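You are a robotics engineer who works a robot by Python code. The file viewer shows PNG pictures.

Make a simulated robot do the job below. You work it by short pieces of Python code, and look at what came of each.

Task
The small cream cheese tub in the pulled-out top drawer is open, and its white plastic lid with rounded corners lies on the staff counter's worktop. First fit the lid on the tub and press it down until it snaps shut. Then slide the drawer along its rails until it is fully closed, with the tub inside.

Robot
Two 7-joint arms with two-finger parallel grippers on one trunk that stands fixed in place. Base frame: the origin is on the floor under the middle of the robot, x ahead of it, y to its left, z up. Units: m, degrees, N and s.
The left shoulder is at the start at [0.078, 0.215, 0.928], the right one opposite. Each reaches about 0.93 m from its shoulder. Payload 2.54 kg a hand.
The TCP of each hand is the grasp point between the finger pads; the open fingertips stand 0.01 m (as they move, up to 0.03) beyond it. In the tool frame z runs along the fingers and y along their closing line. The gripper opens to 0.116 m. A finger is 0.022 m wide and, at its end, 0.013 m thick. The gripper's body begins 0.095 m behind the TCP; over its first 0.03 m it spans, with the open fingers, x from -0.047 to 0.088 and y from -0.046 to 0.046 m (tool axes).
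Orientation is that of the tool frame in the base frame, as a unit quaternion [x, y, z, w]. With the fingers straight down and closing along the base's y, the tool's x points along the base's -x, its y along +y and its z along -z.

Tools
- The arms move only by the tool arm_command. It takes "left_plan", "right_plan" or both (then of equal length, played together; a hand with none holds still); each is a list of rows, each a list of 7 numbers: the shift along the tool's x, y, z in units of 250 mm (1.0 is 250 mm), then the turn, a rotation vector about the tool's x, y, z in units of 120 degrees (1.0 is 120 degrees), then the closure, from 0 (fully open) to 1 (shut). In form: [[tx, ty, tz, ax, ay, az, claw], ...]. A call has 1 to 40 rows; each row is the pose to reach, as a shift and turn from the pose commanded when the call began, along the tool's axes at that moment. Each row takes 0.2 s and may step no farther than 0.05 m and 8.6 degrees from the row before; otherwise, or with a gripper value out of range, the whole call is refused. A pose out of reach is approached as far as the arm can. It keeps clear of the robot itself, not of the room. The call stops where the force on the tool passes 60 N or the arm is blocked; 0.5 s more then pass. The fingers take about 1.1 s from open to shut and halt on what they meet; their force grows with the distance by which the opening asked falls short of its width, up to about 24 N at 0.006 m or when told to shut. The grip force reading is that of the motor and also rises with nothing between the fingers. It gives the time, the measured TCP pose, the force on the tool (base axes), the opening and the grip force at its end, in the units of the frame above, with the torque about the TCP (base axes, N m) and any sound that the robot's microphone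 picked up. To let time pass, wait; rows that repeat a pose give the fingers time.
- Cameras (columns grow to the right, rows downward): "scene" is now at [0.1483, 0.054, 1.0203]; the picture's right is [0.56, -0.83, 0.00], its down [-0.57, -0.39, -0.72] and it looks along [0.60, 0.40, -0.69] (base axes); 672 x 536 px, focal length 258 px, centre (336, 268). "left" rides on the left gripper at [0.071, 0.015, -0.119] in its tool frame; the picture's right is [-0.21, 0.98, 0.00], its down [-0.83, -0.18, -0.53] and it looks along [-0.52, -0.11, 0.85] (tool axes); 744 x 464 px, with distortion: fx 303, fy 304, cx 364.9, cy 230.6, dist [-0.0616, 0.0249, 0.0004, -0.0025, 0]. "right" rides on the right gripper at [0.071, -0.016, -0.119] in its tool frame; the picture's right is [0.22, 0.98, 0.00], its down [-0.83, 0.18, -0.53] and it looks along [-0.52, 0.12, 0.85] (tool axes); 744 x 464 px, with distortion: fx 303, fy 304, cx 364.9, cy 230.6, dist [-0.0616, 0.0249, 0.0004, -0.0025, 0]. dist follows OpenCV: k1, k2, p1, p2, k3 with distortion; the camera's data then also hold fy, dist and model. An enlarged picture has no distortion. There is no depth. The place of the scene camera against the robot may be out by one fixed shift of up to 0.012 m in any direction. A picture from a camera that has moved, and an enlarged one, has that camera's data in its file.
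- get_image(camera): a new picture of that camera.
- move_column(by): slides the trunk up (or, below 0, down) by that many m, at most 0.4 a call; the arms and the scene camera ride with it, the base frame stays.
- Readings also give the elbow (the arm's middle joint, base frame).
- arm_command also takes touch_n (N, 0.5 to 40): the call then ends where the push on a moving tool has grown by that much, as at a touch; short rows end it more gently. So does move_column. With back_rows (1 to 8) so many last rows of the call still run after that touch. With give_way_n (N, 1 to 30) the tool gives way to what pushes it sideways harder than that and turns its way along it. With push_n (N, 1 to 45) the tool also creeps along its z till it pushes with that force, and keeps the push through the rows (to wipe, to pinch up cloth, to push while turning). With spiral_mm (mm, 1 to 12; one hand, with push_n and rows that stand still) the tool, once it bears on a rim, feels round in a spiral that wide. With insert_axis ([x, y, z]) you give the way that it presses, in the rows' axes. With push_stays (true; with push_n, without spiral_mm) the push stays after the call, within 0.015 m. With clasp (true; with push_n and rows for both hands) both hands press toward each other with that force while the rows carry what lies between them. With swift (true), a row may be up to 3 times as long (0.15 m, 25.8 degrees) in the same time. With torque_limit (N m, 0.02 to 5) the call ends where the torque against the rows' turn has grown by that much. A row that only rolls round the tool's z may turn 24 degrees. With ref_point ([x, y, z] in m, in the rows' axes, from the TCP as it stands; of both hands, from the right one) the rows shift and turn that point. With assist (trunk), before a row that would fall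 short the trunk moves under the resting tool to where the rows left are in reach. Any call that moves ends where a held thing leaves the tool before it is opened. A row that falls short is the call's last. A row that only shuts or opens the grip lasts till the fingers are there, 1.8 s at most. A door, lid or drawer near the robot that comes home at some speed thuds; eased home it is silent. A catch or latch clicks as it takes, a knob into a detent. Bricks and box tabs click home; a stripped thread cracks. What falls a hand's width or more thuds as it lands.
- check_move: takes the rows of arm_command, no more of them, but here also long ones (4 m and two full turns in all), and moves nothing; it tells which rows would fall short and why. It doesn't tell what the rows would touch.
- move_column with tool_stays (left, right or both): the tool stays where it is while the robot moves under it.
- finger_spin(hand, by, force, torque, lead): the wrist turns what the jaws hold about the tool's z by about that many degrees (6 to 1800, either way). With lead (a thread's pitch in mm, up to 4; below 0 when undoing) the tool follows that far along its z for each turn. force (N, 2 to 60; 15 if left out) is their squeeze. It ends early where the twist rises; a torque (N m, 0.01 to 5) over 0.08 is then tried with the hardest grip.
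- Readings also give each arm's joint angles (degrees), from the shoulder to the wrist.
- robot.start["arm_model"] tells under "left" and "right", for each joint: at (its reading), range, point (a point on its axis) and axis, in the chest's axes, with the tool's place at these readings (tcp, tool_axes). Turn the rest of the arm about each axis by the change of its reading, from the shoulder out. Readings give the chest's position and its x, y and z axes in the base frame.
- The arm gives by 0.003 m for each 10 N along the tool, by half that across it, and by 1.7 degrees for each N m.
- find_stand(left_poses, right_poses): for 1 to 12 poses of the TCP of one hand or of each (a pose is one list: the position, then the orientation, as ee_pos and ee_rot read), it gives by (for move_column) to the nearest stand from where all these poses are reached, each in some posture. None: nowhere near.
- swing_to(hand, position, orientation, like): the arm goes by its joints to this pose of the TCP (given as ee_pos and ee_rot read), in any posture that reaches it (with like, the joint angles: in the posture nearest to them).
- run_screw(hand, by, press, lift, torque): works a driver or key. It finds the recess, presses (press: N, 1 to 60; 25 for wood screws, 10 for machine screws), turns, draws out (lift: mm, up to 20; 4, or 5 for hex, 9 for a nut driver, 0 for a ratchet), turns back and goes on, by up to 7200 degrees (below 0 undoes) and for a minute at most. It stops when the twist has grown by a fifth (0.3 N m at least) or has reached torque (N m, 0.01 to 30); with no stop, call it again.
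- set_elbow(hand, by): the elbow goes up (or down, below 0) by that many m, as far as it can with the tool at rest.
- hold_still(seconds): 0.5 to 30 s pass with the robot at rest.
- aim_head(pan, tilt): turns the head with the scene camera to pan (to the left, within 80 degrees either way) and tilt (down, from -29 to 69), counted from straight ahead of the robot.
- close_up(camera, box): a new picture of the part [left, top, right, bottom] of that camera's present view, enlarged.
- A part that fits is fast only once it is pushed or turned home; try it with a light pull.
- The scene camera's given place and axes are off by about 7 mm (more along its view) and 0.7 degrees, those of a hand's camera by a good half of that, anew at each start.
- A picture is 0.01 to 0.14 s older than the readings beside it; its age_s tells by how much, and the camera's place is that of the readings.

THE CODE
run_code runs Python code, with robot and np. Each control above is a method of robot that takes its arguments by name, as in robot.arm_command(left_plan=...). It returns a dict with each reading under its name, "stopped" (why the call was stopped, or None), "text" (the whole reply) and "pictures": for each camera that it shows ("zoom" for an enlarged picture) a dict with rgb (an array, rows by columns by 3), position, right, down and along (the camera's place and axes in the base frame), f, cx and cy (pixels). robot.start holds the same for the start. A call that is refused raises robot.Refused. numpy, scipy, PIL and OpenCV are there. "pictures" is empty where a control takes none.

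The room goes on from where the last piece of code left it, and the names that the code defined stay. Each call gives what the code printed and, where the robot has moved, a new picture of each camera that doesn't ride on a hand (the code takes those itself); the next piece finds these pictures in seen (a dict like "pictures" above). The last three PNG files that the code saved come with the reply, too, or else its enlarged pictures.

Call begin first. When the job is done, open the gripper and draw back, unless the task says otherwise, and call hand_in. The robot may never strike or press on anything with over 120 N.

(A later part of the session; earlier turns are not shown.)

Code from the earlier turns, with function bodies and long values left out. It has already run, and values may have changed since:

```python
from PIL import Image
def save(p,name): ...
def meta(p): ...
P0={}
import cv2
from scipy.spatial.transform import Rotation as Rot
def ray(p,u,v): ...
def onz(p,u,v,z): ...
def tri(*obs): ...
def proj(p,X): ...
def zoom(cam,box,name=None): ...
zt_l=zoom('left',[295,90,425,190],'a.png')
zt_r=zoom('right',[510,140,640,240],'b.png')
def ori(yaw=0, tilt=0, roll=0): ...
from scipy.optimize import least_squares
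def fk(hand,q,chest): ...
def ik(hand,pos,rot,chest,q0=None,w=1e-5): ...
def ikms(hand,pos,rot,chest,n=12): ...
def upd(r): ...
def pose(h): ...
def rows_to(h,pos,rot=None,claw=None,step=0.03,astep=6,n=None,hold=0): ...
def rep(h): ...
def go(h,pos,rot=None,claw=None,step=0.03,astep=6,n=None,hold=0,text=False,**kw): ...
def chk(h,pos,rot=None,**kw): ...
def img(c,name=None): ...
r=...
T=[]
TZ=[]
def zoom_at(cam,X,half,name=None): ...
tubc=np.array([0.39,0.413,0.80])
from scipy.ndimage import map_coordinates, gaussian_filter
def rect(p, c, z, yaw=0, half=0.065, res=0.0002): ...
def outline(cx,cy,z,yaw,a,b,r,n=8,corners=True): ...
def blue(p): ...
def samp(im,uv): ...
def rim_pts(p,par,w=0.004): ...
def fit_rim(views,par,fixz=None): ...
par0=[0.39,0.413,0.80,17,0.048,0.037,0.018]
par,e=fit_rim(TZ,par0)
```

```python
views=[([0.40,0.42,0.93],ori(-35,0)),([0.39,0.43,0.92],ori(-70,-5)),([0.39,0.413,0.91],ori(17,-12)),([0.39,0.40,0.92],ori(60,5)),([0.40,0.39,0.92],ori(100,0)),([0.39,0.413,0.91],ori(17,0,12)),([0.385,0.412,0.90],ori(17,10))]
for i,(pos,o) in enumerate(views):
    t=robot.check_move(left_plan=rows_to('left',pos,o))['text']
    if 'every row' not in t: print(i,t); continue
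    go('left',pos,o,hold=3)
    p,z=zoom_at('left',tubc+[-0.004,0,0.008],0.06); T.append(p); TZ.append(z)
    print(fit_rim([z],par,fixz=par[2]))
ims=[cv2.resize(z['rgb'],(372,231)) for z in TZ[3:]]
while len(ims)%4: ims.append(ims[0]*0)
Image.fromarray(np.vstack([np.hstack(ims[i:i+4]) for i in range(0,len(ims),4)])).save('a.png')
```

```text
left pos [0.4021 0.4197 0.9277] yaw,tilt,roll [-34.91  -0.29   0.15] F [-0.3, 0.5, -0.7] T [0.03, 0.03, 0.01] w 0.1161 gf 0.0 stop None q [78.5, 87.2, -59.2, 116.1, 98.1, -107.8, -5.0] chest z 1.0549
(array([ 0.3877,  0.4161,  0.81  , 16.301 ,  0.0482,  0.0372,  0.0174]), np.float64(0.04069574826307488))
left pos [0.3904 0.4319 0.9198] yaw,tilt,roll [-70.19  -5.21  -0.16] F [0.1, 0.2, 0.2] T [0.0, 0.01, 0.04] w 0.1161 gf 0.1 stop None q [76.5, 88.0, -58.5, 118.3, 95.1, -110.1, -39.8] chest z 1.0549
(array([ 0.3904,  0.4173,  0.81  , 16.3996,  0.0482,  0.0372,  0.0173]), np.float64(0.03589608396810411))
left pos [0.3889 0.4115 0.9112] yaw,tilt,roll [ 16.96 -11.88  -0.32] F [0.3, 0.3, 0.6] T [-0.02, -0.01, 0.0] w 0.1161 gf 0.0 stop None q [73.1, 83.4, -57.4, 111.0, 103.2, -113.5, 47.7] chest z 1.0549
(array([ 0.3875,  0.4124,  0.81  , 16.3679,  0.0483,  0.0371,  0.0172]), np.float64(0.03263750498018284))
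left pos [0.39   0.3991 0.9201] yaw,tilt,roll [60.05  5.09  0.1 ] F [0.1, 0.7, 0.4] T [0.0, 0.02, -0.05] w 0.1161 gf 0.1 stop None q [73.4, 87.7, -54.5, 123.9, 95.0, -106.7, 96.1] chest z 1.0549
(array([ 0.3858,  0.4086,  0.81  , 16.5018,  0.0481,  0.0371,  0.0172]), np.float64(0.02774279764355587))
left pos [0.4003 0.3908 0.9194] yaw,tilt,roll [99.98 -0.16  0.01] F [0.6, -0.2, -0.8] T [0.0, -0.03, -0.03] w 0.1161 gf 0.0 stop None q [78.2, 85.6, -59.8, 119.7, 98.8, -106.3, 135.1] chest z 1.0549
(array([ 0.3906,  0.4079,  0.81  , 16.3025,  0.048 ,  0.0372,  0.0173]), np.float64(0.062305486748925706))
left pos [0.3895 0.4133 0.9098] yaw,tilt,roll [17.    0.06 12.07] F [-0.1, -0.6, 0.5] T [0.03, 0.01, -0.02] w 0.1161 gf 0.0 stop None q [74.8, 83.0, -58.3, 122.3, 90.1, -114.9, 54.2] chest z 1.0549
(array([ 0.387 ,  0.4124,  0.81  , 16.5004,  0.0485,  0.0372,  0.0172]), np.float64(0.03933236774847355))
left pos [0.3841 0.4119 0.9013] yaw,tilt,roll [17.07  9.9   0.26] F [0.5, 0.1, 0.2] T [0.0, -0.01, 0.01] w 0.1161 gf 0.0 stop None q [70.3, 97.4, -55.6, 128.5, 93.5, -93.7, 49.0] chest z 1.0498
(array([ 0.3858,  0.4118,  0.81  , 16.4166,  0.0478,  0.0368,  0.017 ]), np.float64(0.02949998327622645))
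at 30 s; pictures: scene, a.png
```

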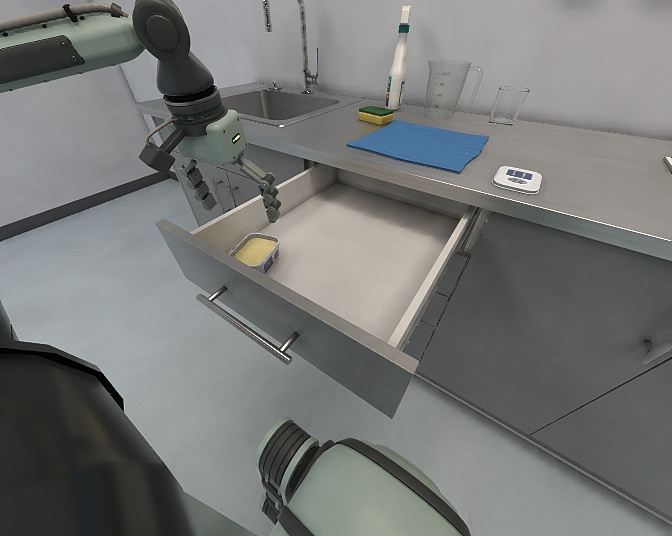

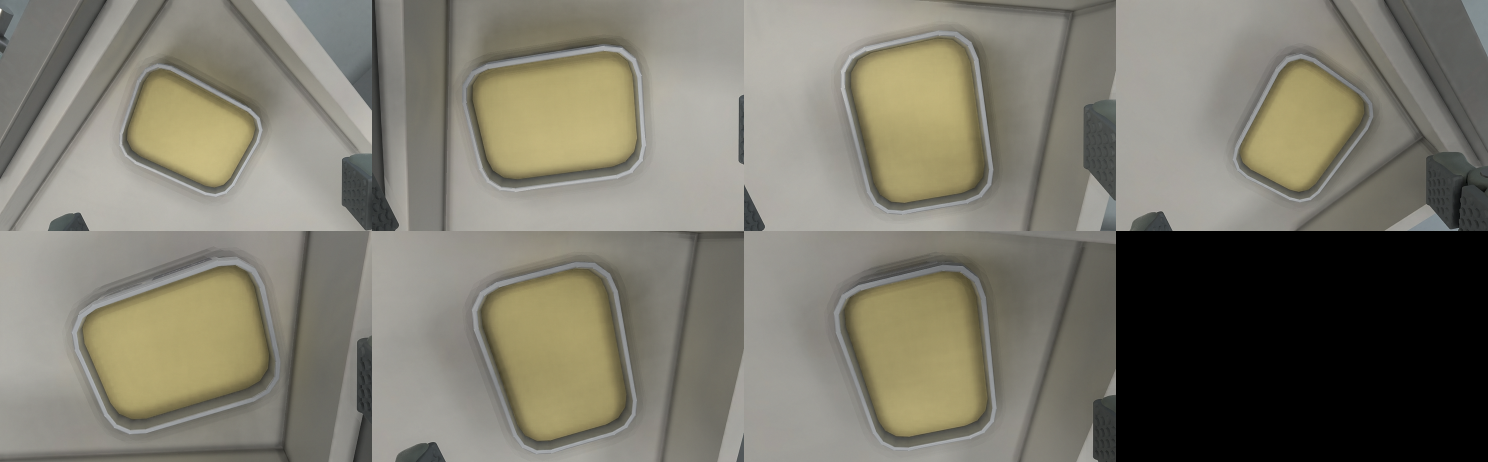

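```python
def corr(p,c):
    q=dict(p); M=np.array([p['right'],p['down'],p['along']]).T
    U,_,Vt=np.linalg.svd(M); M=U@Vt
    q['position']=np.array(p['position'])+M@c[:3]
    M2=M@Rot.from_rotvec(c[3:6]).as_matrix()
    q['right'],q['down'],q['along']=M2.T
    return q
VV=TZ+[zt_l]
OBS=[]
for v in VV:
    pv,_=fit_rim([v],par,fixz=par[2])
    o=rim_pts(v,pv,0.003); P,N=outline(*pv)
    ok=np.array([np.isfinite(uv[0]) and abs((onz(v,*uv,pv[2])-X)@n)<0.0003 for uv,X,n in zip(o,P,N)])
    OBS.append((o,ok))
def rays(p,uv):
    d=np.array(p['along'])+((uv[:,0]-p['cx'])/p['f'])[:,None]*np.array(p['right'])+((uv[:,1]-p['cy'])/p['f'])[:,None]*np.array(p['down'])
    return np.array(p['position']),d
def fcal(x,idx):
    P,N=outline(*x[:7]); res=[]
    for i in idx:
        v=corr(VV[i],x[7:]); o,ok=OBS[i]
        O,D=rays(v,o[ok]); Y=O+D*((x[2]-O[2])/D[:,2])[:,None]
        res.append(((Y-P[ok])*N[ok]).sum(1)*1000)
    res.append(x[7:10]/0.003*1.0); res.append(x[10:]/np.radians(0.4)*1.0)
    return np.concatenate(res)
for idx in [range(len(VV)),range(3,len(VV))]:
    s=least_squares(fcal,np.r_[par,np.zeros(6)],args=(idx,),x_scale=[1,1,1,1000,1,1,1,1,1,1,1,1,1],loss='soft_l1',f_scale=1.0)
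    print(s.x[:7],s.x[7:10]*1000,np.degrees(s.x[10:]),np.std(s.fun))
    if len(idx)==len(VV): CAL=s.x[7:].copy(); tub=s.x[:7].copy()
for v in VV: print(fit_rim([corr(v,CAL)],tub,fixz=tub[2])[0])
```

```text
[ 0.391   0.4126  0.8072 16.509   0.0477  0.0368  0.0171] [0.0957 3.6865 7.2364] [ 0.3676 -0.0268 -0.1398] 0.5644039568152079
[ 0.391   0.4127  0.8084 16.0257  0.0477  0.0368  0.0171] [0.1517 4.0705 6.1345] [ 0.3275 -0.1528  0.3329] 0.5354234671244427
[ 0.3901  0.4116  0.8072 16.5181  0.0474  0.0366  0.0169]
[ 0.3912  0.4128  0.8072 16.5348  0.0479  0.0371  0.0173]
[ 0.3907  0.4127  0.8072 16.6104  0.0477  0.0367  0.017 ]
[ 0.391   0.4124  0.8072 16.4559  0.0478  0.0368  0.0172]
[ 0.3907  0.4131  0.8072 16.5175  0.0477  0.0367  0.0171]
[ 0.3914  0.4124  0.8072 16.5029  0.0476  0.0366  0.0169]
[ 0.3895  0.4125  0.8072 16.5648  0.0478  0.0369  0.0171]
[ 0.391   0.4126  0.8072 16.4073  0.0476  0.0368  0.0172]
[ 0.3917  0.4134  0.8072 16.6722  0.048   0.0369  0.017 ]
[ 0.3917  0.4123  0.8072 16.5431  0.0475  0.0366  0.0169]
[ 0.3911  0.4124  0.8072 16.5313  0.0476  0.0367  0.017 ]
at 30 s; pictures: none, as the robot has not moved
```

```python
go('left',[0.42,0.39,0.99],ori(12,10))
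go('left',[0.60,0.18,1.0],ori(0,10))
L=[]
for i,(pos,o) in enumerate([([0.70,0.10,0.99],ori(0,10)),([0.74,0.025,0.98],ori(0,10))]):
    t=robot.check_move(left_plan=rows_to('left',pos,o))['text']
    if 'every row' not in t: print(i,t); continue
    go('left',pos,o,hold=3)
    p,z=zoom_at('left',[0.76,0.025,0.91],0.06,'ab'[i]+'.png'); L.append(corr(z,CAL))
save(p,'c.png')
```

```text
left pos [0.4203 0.391  0.9885] yaw,tilt,roll [12.02 10.22 -0.39] F [-0.2, 1.0, -0.9] T [0.03, -0.02, -0.01] w 0.1161 gf 0.0 stop None q [78.0, 81.8, -45.4, 118.8, 97.1, -112.4, 48.7] chest z 1.0497
left pos [0.6009 0.1812 1.0006] yaw,tilt,roll [ 0.12  9.64 -0.01] F [-0.1, 0.1, 0.4] T [0.02, 0.0, 0.0] w 0.1161 gf 0.0 stop None q [102.5, 39.3, -77.9, 89.3, 92.2, -104.0, 50.6] chest z 1.0459
left pos [0.6996 0.0975 0.9907] yaw,tilt,roll [0.   9.87 0.  ] F [-0.6, 0.1, 0.3] T [0.01, -0.01, -0.01] w 0.1161 gf 0.1 stop None q [101.2, 18.6, -80.2, 60.7, 85.9, -99.5, 41.9] chest z 1.053
left pos [0.7395 0.0255 0.9798] yaw,tilt,roll [ 0.12 10.33 -0.01] F [0.2, 0.5, -0.3] T [0.0, -0.02, 0.0] w 0.1161 gf 0.1 stop None q [101.1, 1.6, -80.5, 37.2, 82.8, -96.4, 35.3] chest z 1.053
at 37 s; pictures: scene, a.png, b.png, c.png
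```

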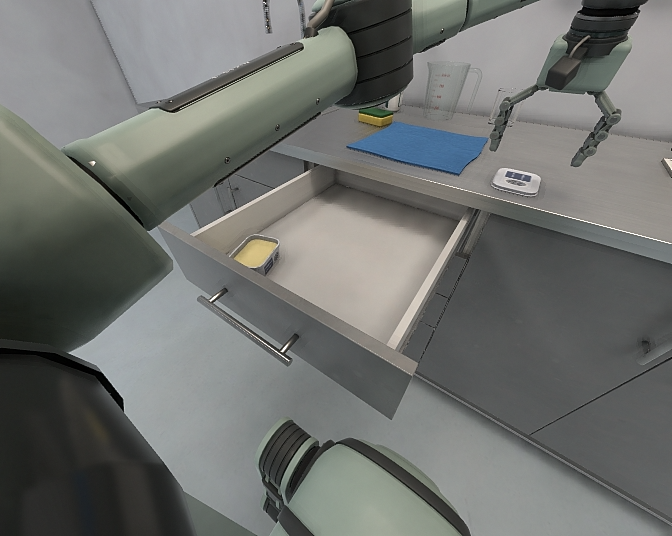

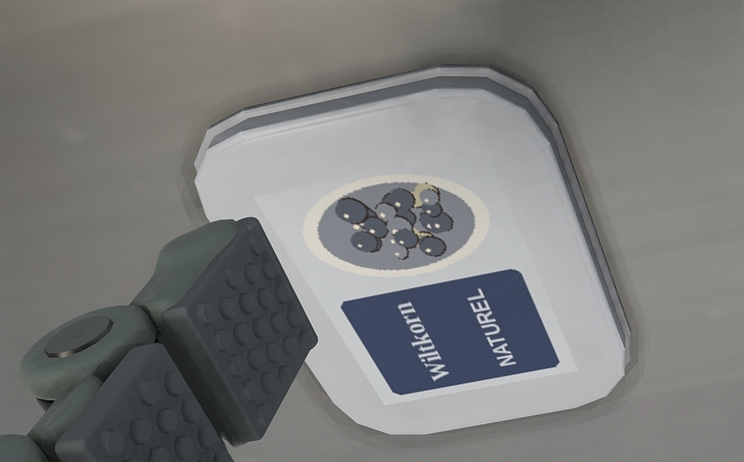

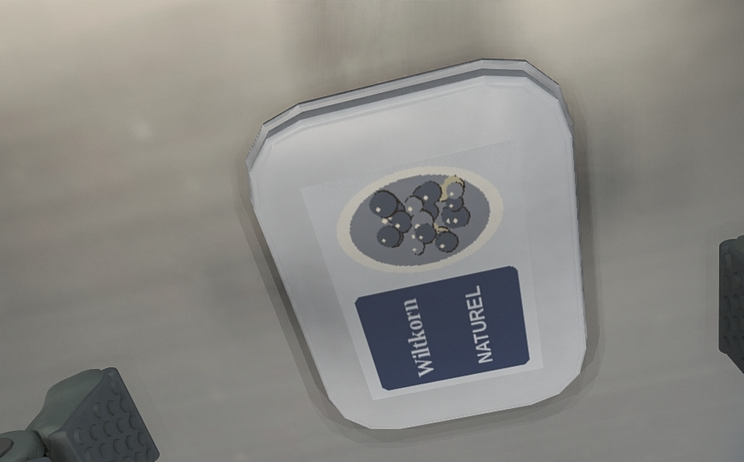

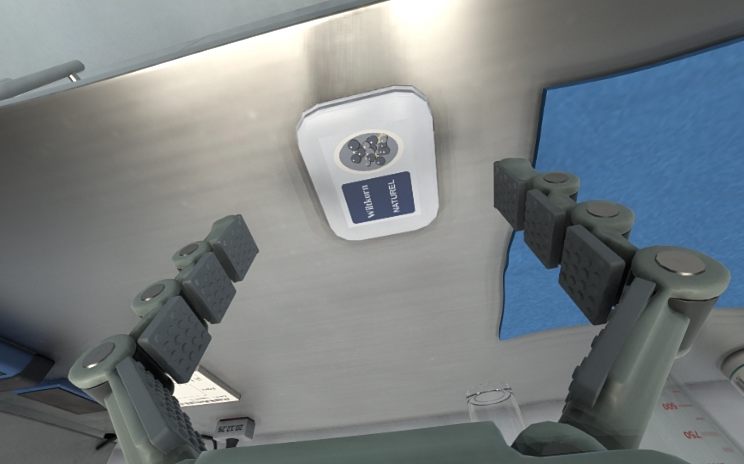

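```python
for a,b in [((346,215),(380,207)),((361,241),(386,239)),((428,246),(444,243)),((393,394),(384,390)),((558,365),(528,363)),((342,303),(355,298)),((519,270),(517,267))]:
    print(tri((L[0],*a),(L[1],*b)))
print('flange')
for a,b in [((441,65),(483,59)),((245,107),(300,103)),((491,67),(526,61))]:
    print(tri((L[0],*a),(L[1],*b)))
Image.fromarray(np.hstack([rect(v,[0.76,0.025],0.912,0) for v in L])).save('a.png')
```

```text
(array([0.7353, 0.0214, 0.9189]), [0.0002, 0.0002])
(array([0.7448, 0.0205, 0.9167]), [0.0001, 0.0001])
(array([0.749 , 0.0348, 0.9176]), [0.0, 0.0])
(array([0.7923, 0.0087, 0.9188]), [0.0001, 0.0001])
(array([0.7935, 0.0518, 0.9175]), [0.0002, 0.0002])
(array([0.7606, 0.0085, 0.917 ]), [0.0005, 0.0005])
(array([0.7604, 0.0523, 0.9178]), [0.0002, 0.0002])
flange
(array([0.7102, 0.0513, 0.9098]), [0.0002, 0.0002])
(array([0.7102, 0.0085, 0.9097]), [0.0001, 0.0001])
(array([0.7129, 0.0609, 0.9095]), [0.0003, 0.0003])
at 37 s; pictures: a.png
```

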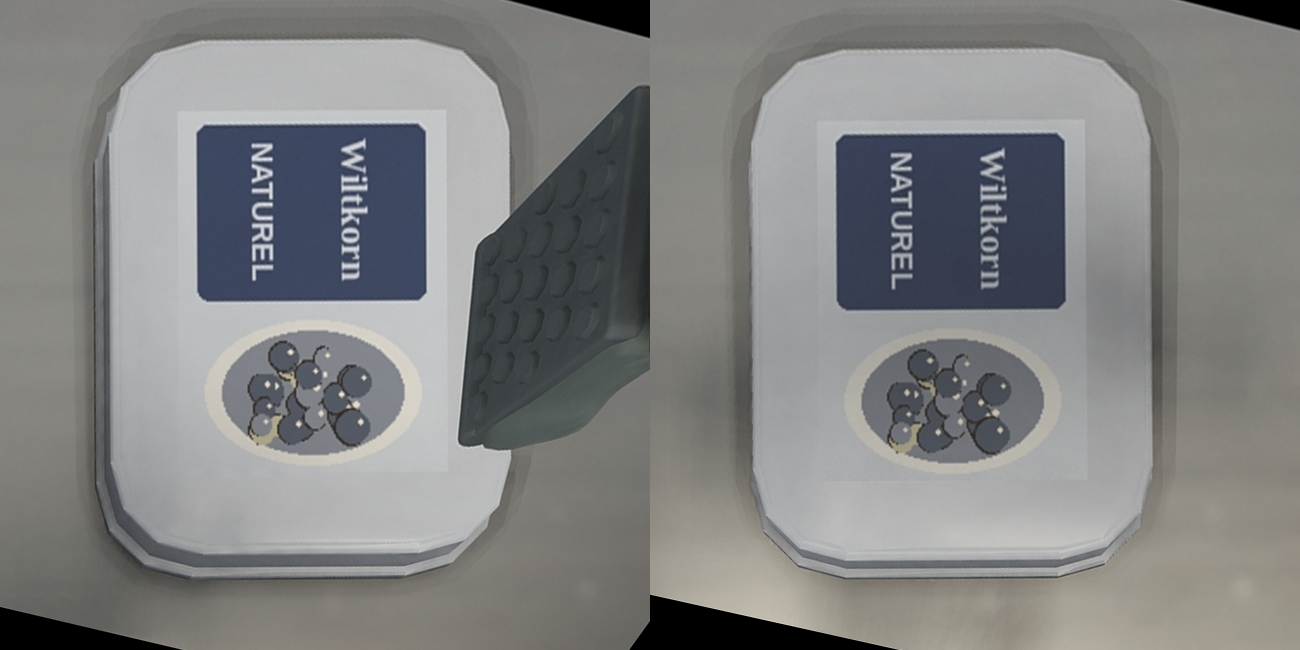

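```python
Image.fromarray(np.hstack([rect(v,[0.76,0.03],0.9177,0) for v in L])).save('a.png')
for x in [0.75,0.76]:
    for t in [8,10,12]:
        print(x,t,end=' '); chk('left',[x,0.03,0.928],ori(0,t))
```

```text
0.75 8 every row is in reach
0.75 10 every row is in reach
0.75 12 every row is in reach
0.76 8 every row is in reach
0.76 10 every row is in reach
0.76 12 every row is in reach
at 37 s; pictures: scene, a.png
```

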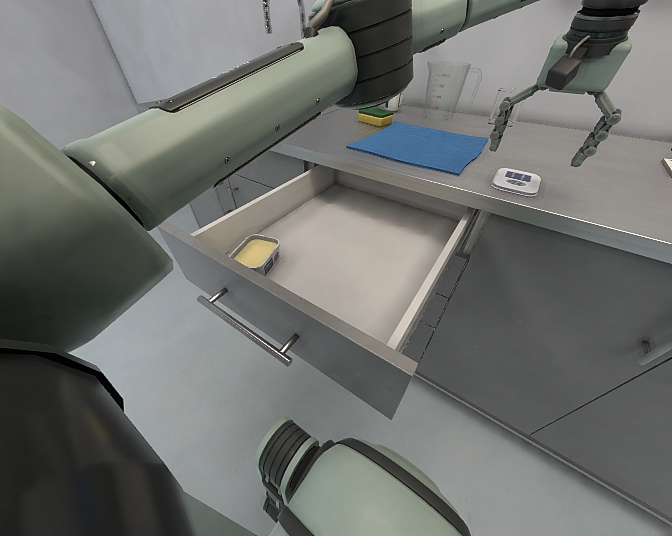

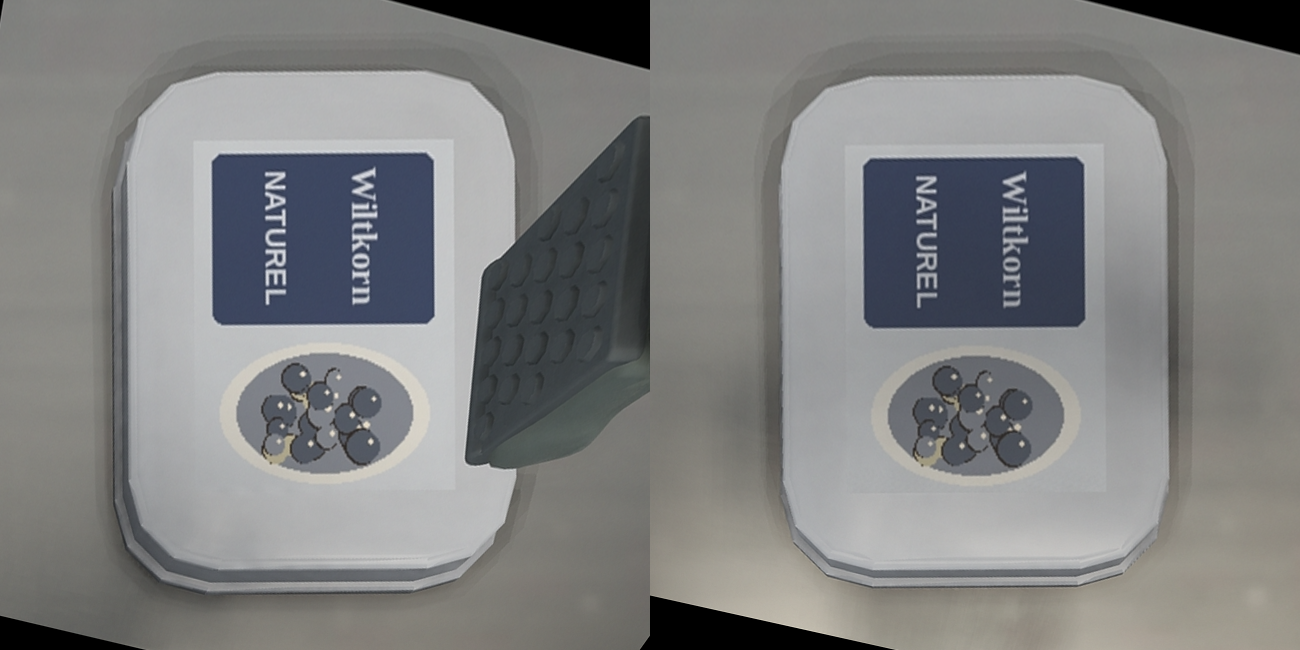

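```python
lid=np.array([0.7607,0.0302,0.9177])
go('left',[0.755,0.030,0.96],ori(0.2,8),hold=2)
for c in [0.15,0.22]:
    go('left',pose('left')[0],claw=c,hold=4)
p=img('left','a.png')
z=zoom('scene',[470,100,610,212],'b.png')
```

```text
left pos [0.7554 0.03   0.9597] yaw,tilt,roll [-0.01  8.15  0.12] F [0.3, 0.1, -0.1] T [0.02, 0.0, 0.0] w 0.1161 gf 0.0 stop None q [100.3, -4.8, -80.7, 22.5, 82.3, -95.5, 27.1] chest z 1.053
left pos [0.7552 0.0301 0.9599] yaw,tilt,roll [-0.01  8.15  0.12] F [0.3, 0.3, -0.5] T [0.02, -0.01, 0.0] w 0.099 gf 0.0 stop None q [100.3, -4.8, -80.7, 22.5, 82.3, -95.5, 27.1] chest z 1.053
left pos [0.7552 0.0301 0.9599] yaw,tilt,roll [-0.01  8.15  0.12] F [-0.4, 0.6, 0.0] T [-0.02, 0.0, -0.04] w 0.0908 gf 0.0 stop None q [100.3, -4.8, -80.7, 22.5, 82.3, -95.5, 27.1] chest z 1.053
at 42 s; pictures: scene, a.png, b.png
```

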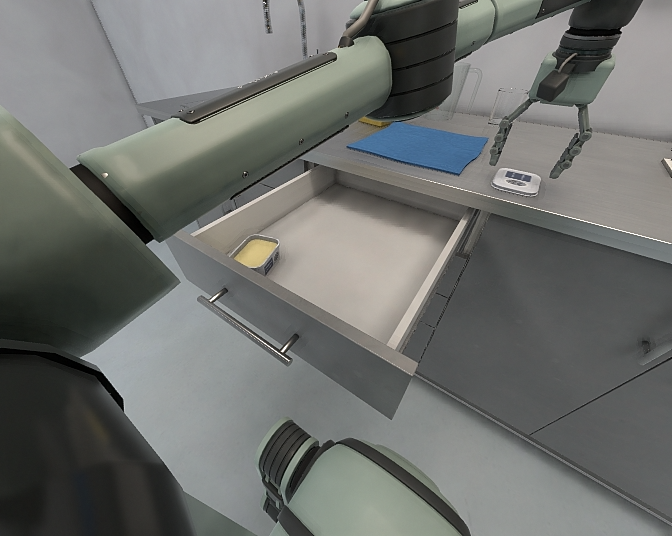

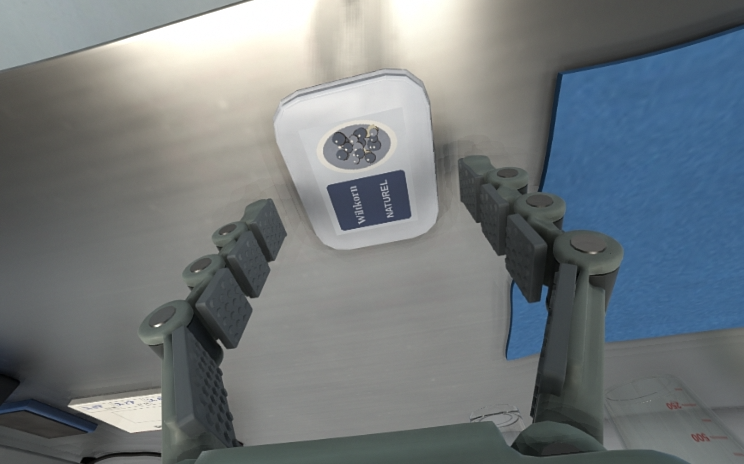

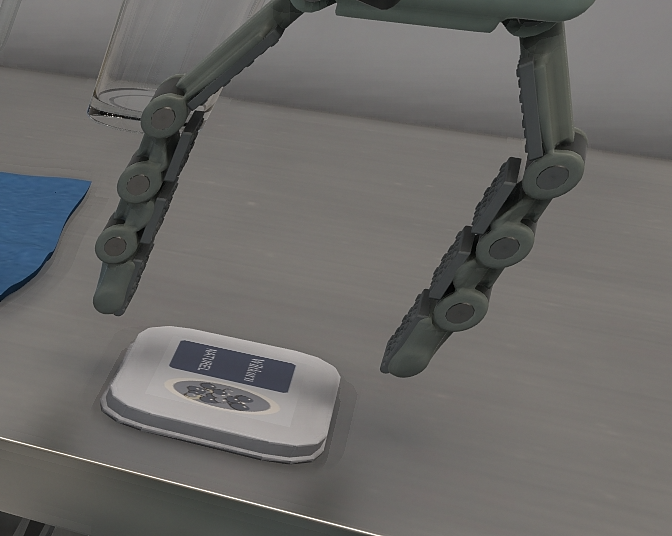

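```python
go('left',[0.758,0.030,0.942],ori(0.2,8),step=0.006,hold=2,touch_n=4)
p=img('left'); z=zoom('left',[220,60,520,270],'a.png')
z=zoom('scene',[475,135,575,215],'b.png')
```

```text
left pos [0.7562 0.0291 0.941 ] yaw,tilt,roll [ 0.02  7.8  -0.23] F [0.4, 0.0, 0.2] T [0.0, -0.02, 0.02] w 0.0908 gf 0.1 stop None q [98.7, -4.7, -80.5, 22.6, 81.8, -94.4, 27.1] chest z 1.053
at 43 s; pictures: scene, a.png, b.png
```

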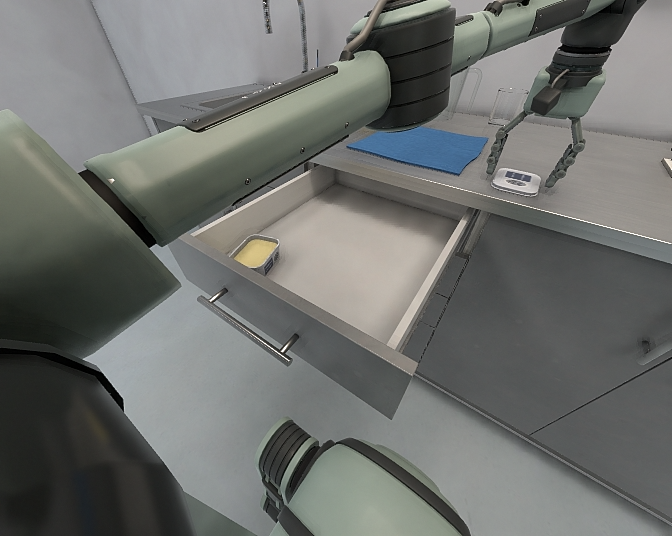

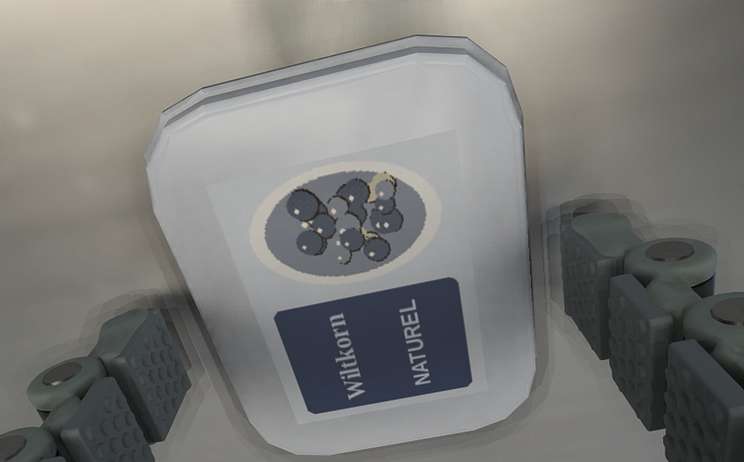

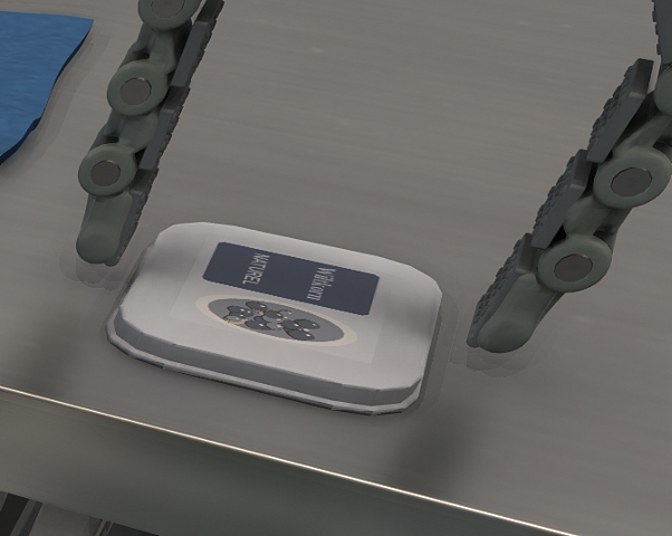

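```python
r=go('left',[0.757,0.0297,0.917],ori(0.2,8),step=0.0015,touch_n=3,text=True)
z=zoom('left',[220,60,520,270],'a.png')
z=zoom('scene',[475,135,575,215],'b.png')
```

```text
left pos [0.7578 0.0302 0.9321] yaw,tilt,roll [0.  7.8 0. ] F [0.7, 0.1, 0.2] T [0.03, 0.0, -0.01] w 0.0909 gf 0.1 stop stopped in row 10 (left hand): the force on the tool changed by as much as was asked; the commanded pose now lies on the row's line, as far along as the tool got q [97.8, -4.1, -80.4, 23.8, 81.2, -93.8, 27.7] chest z 1.053
clock: 45.4
left_ee_pos: [0.7578, 0.0302, 0.9321]
left_ee_rot: [0.0, 0.998, 0.0, 0.068]
left_force: [0.7, 0.1, 0.2]
left_torque: [0.03, 0.0, -0.01]
left_gripper_width: 0.0909
left_finger_force: 0.1
left_joint angles: [97.8, -4.1, -80.4, 23.8, 81.2, -93.8, 27.7]
left_elbow: [0.4212, 0.1702, 1.1042]
right_ee_pos: [0.3587, -0.2483, 1.1223]
right_ee_rot: [0.0, 1.0, 0.002, 0.0]
right_force: [0.1, 0.9, -0.5]
right_torque: [-0.01, -0.02, 0.02]
right_gripper_width: 0.1161
right_finger_force: 0.1
right_joint angles: [140.6, 59.9, -94.3, 112.7, -48.8, 114.9, -118.6]
right_elbow: [0.2054, -0.5075, 1.2042]
left joints allow a turn about the tool's z of: [200.0, -140.0]
trunk travel left (down, up): [-0.29, -0.001]
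chest position: [0.0479, 0.0005, 1.053]
chest axes: [[1.0, 0.0, 0.0001], [0.0, 1.0, -0.0001], [-0.0001, 0.0001, 1.0]]
head pan, tilt: [34.0, 43.8]
stopped in row 10 (left hand): the force on the tool changed by as much as was asked; the commanded pose now lies on the row's line, as far along as the tool got
at 45 s; pictures: scene, a.png, b.png
```

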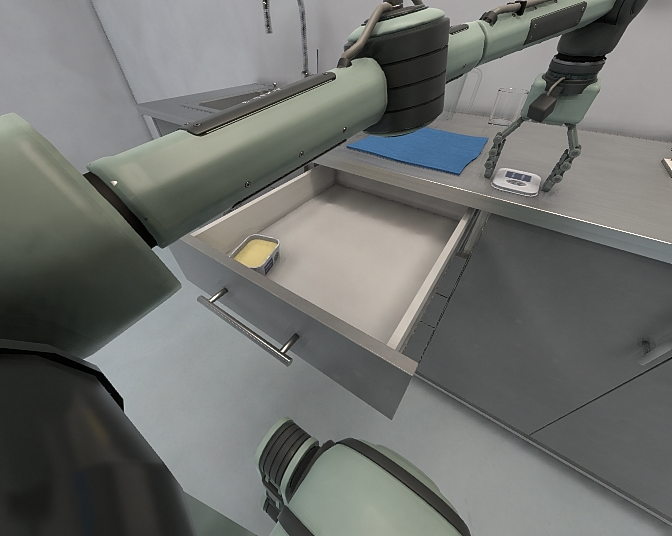

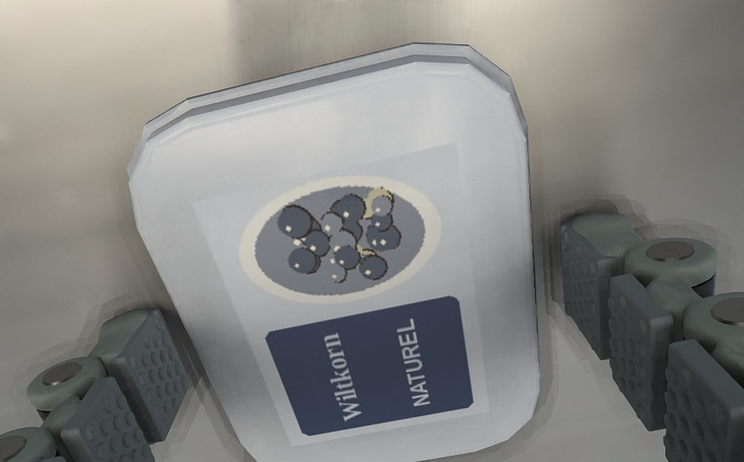

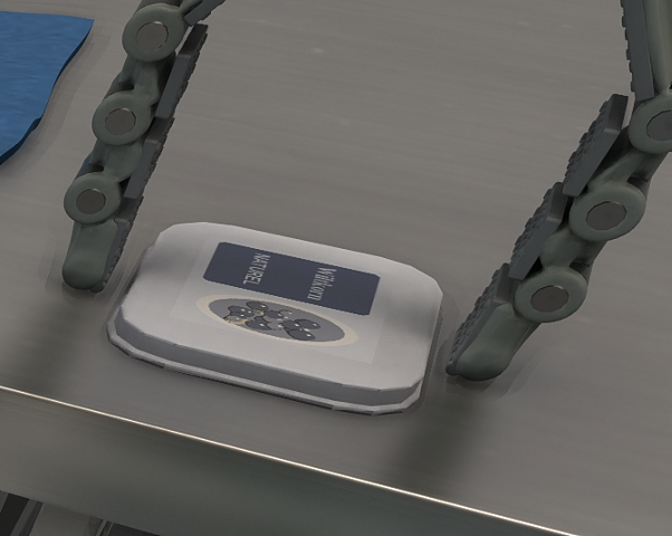

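```python
def rel(h,d=(0,0,0),claw=None,n=1,hold=0,text=False,**kw):
    return go(h,pose(h)[0]+np.array(d),claw=claw,n=n,hold=hold,text=text,**kw)
rel('left',[0,0,0.0013],hold=1)
rel('left',claw=0.29,hold=4)
rel('left',claw=0.33,hold=4)
z=zoom('left',[220,60,520,290],'a.png')
z=zoom('scene',[475,135,575,215],'b.png')
```

```text
left pos [0.7588 0.0301 0.9351] yaw,tilt,roll [ 0.01  7.8  -0.12] F [-0.3, -0.3, -0.4] T [-0.01, 0.0, 0.01] w 0.0907 gf 0.0 stop None q [97.9, -4.2, -80.3, 23.6, 81.2, -93.9, 27.6] chest z 1.053
left pos [0.7585 0.0314 0.9355] yaw,tilt,roll [0.  7.8 0. ] F [-0.8, 1.3, 1.9] T [0.08, 0.04, 0.02] w 0.082 gf 0.7 stop None q [98.1, -4.8, -80.3, 22.3, 81.2, -93.9, 26.9] chest z 1.0531
left pos [0.7591 0.0298 0.9361] yaw,tilt,roll [ 0.12  7.91 -0.01] F [1.1, 0.7, 3.7] T [-0.02, 0.0, 0.0] w 0.08 gf 7.3 stop None q [98.1, -4.4, -80.3, 23.2, 81.1, -94.0, 27.4] chest z 1.0531
at 50 s; pictures: scene, a.png, b.png
```

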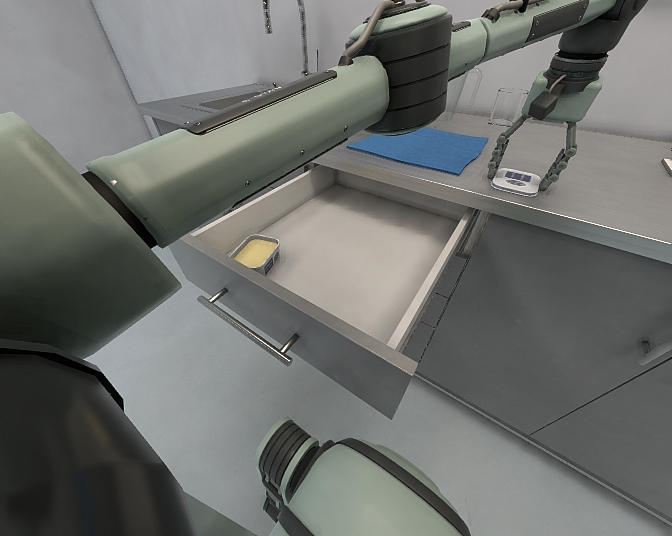

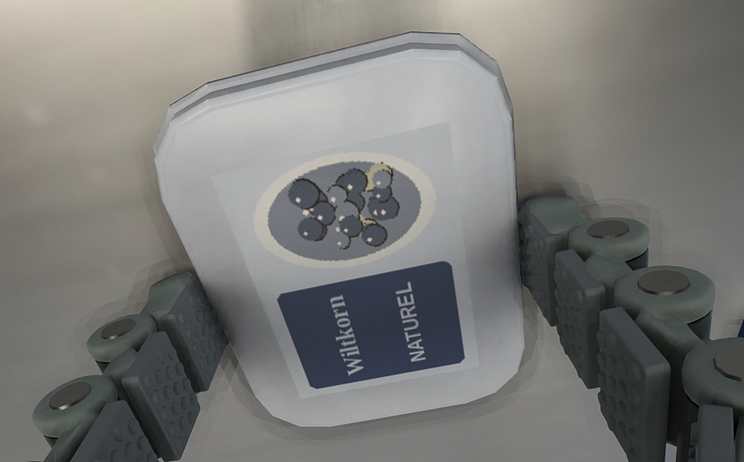

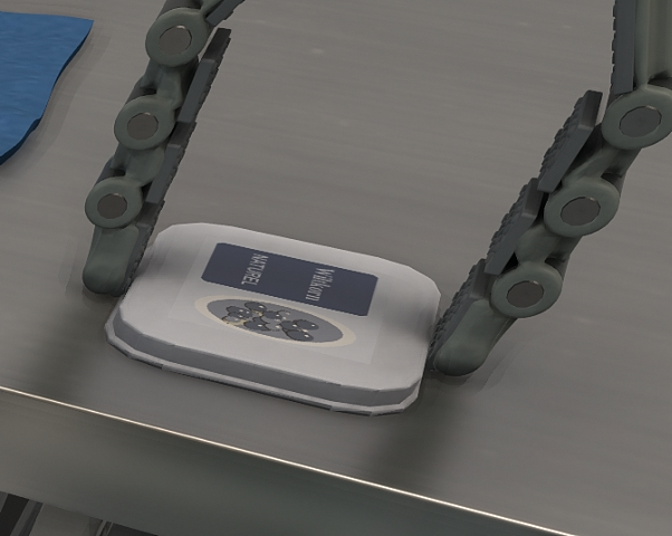

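```python
rel('left',claw=0.36,hold=4)
G0=pose('left'); zg0=zoom('left',[220,60,520,290],'a.png')
rel('left',[-0.005,0,0.03],n=6,hold=2)
zg1=zoom('left',[220,60,520,290],'b.png')
z=zoom('scene',[475,120,575,200],'c.png')
```

```text
left pos [0.7588 0.0298 0.9362] yaw,tilt,roll [ 0.12  8.02 -0.01] F [0.0, 0.9, 4.9] T [0.0, 0.02, -0.05] w 0.08 gf 22.7 stop None q [98.0, -4.3, -80.3, 23.6, 81.1, -94.0, 27.6] chest z 1.0531
left pos [0.753  0.0306 0.9628] yaw,tilt,roll [ 0.12  7.91 -0.01] F [-0.1, 0.2, 0.0] T [-0.02, 0.04, -0.02] w 0.08 gf 22.8 stop None q [100.3, -4.7, -79.1, 22.8, 81.0, -96.3, 27.3] chest z 1.053
at 53 s; pictures: scene, a.png, b.png, c.png
```

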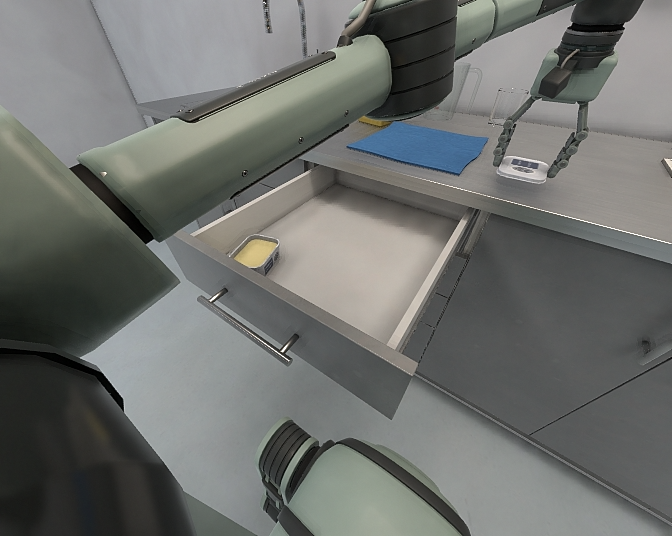

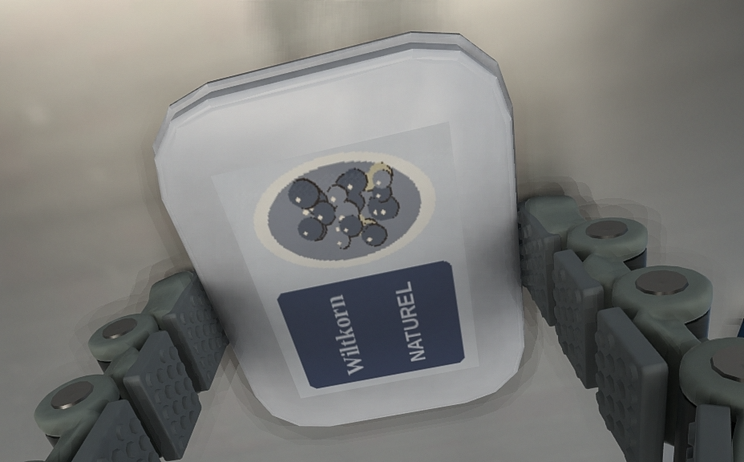

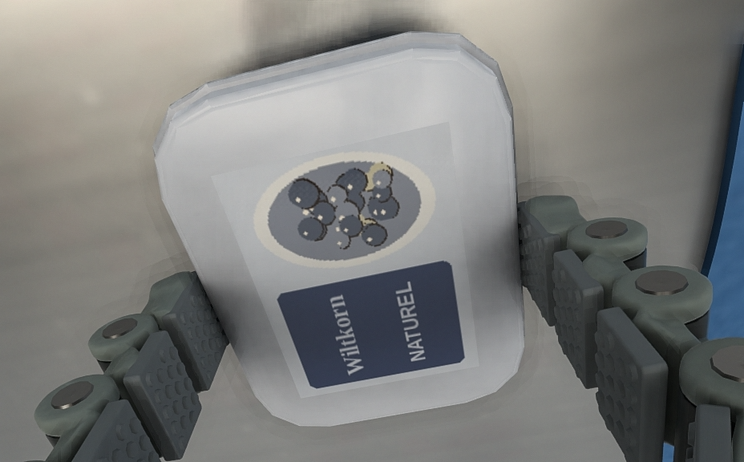

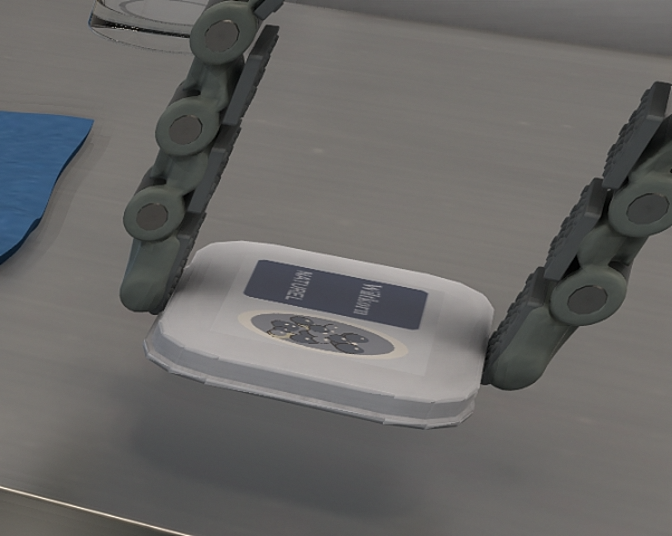

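```python
Image.fromarray(rect(corr(zg0,CAL),[0.76,0.03],0.9177,0)).save('a.png')
go('left',[0.72,0.05,0.98],ori(0,8),step=0.02)
go('left',[0.58,0.21,0.99],ori(8,8),step=0.025)
go('left',[0.42,0.39,0.96],ori(16.5,8),step=0.025)
go('left',[0.392,0.412,0.92],ori(16.5,8),step=0.015,hold=2)
p=img('left','b.png')
```

```text
left pos [0.7206 0.0495 0.9811] yaw,tilt,roll [ 0.12  7.91 -0.12] F [0.1, -0.1, 0.4] T [0.01, 0.0, 0.02] w 0.08 gf 22.6 stop None q [99.7, 7.1, -77.0, 45.4, 82.0, -100.6, 37.9] chest z 1.053
left pos [0.5802 0.2107 0.9904] yaw,tilt,roll [7.79 8.19 0.36] F [0.1, 0.1, 0.0] T [-0.04, 0.0, 0.03] w 0.08 gf 22.4 stop None q [100.9, 44.1, -77.0, 94.1, 92.2, -105.9, 58.2] chest z 1.0502
left pos [0.4192 0.3873 0.9593] yaw,tilt,roll [16.6   7.77  0.03] F [-0.2, -0.4, 0.3] T [-0.05, -0.01, -0.02] w 0.08 gf 22.6 stop None q [96.9, 84.4, -72.2, 120.5, 97.2, -106.2, 53.3] chest z 1.0538
left pos [0.3926 0.4127 0.9184] yaw,tilt,roll [16.61  7.98 -0.12] F [-0.5, -0.8, 0.0] T [0.01, 0.0, 0.02] w 0.08 gf 22.0 stop None q [92.8, 93.5, -74.5, 125.2, 94.4, -99.5, 48.2] chest z 1.0538
at 61 s; pictures: scene, a.png, b.png
```

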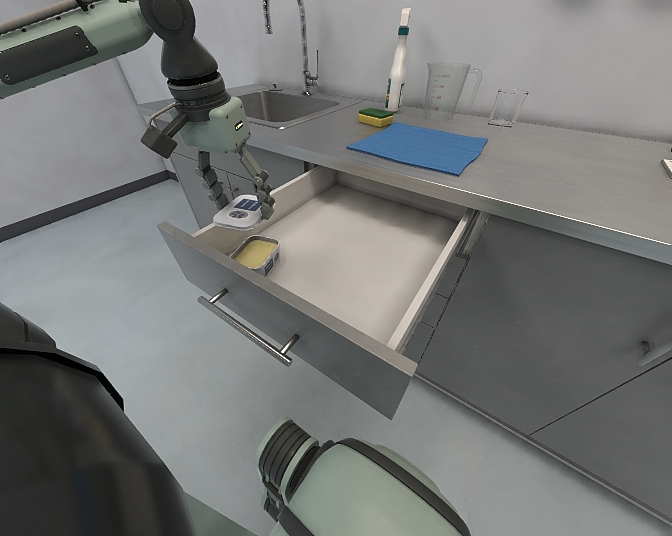

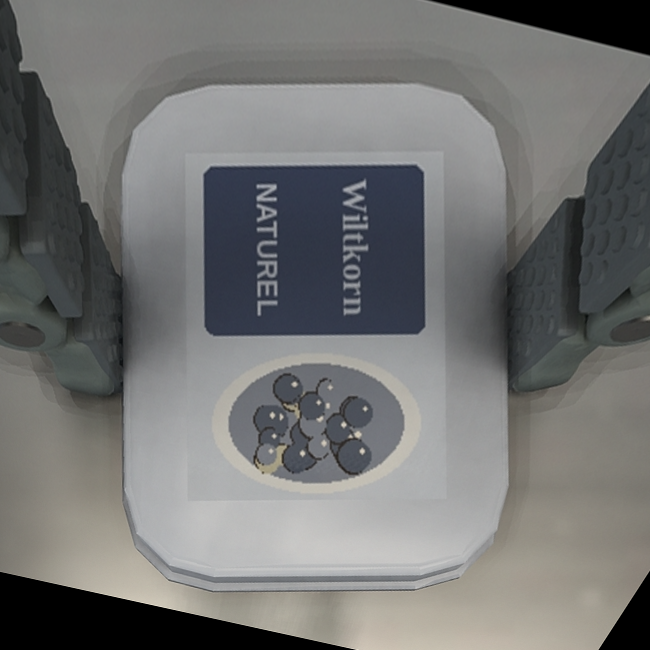

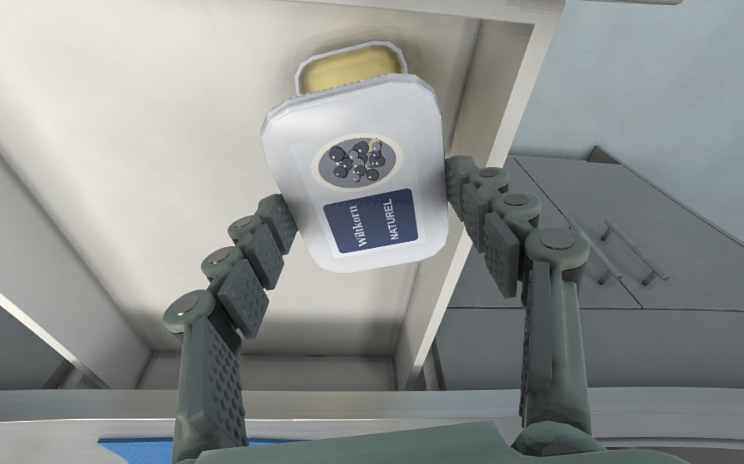

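```python
print('wall',[onz(corr(P0['left'],CAL),419,150,z) for z in (0.84,0.85,0.86)],[onz(P0['right'],657,190,z) for z in (0.84,0.85,0.86)])
lid_in=G0[1].inv().apply(np.array([0.7589,0.032,0.9177])-G0[0]); lidR=G0[1].inv()*Rot.from_euler('z',0.25,degrees=True)
def lidpose():
    p,r=pose('left'); return p+r.apply(lid_in),(r*lidR).as_euler('ZYX',degrees=True)
def tcp_for(c,yaw):
    r=Rot.from_euler('z',yaw,degrees=True)*lidR.inv(); return np.array(c)-r.apply(lid_in),r
pos,o=tcp_for([tub[0],tub[1],0.807+0.009+0.028],16.5)
go('left',pos,o,step=0.005,hold=3,touch_n=4)
print(lidpose())
zz=zoom('left',[220,40,520,290],'a.png'); zs=zoom('scene',[205,205,305,285],'b.png')
zc=corr(zz,CAL)
Image.fromarray(np.hstack([rect(zc,tub[:2],tub[2],16.5),rect(zc,tub[:2],lidpose()[0][2],16.5)])).save('c.png')
```

```text
wall [array([0.412 , 0.4967, 0.84  ]), array([0.4087, 0.4956, 0.85  ]), array([0.4053, 0.4945, 0.86  ])] [array([0.3458, 0.5013, 0.84  ]), array([0.3437, 0.4896, 0.85  ]), array([0.3416, 0.4778, 0.86  ])]
left pos [0.391  0.4094 0.8641] yaw,tilt,roll [16.61  8.21 -0.16] F [-0.2, 0.9, -0.2] T [0.01, 0.01, 0.02] w 0.08 gf 22.3 stop None q [86.9, 95.6, -79.1, 127.7, 88.9, -90.6, 48.7] chest z 1.0538
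(array([0.3905, 0.4115, 0.8456]), array([16.7266, -0.1819, -0.1461]))
at 64 s; pictures: scene, a.png, b.png, c.png
```

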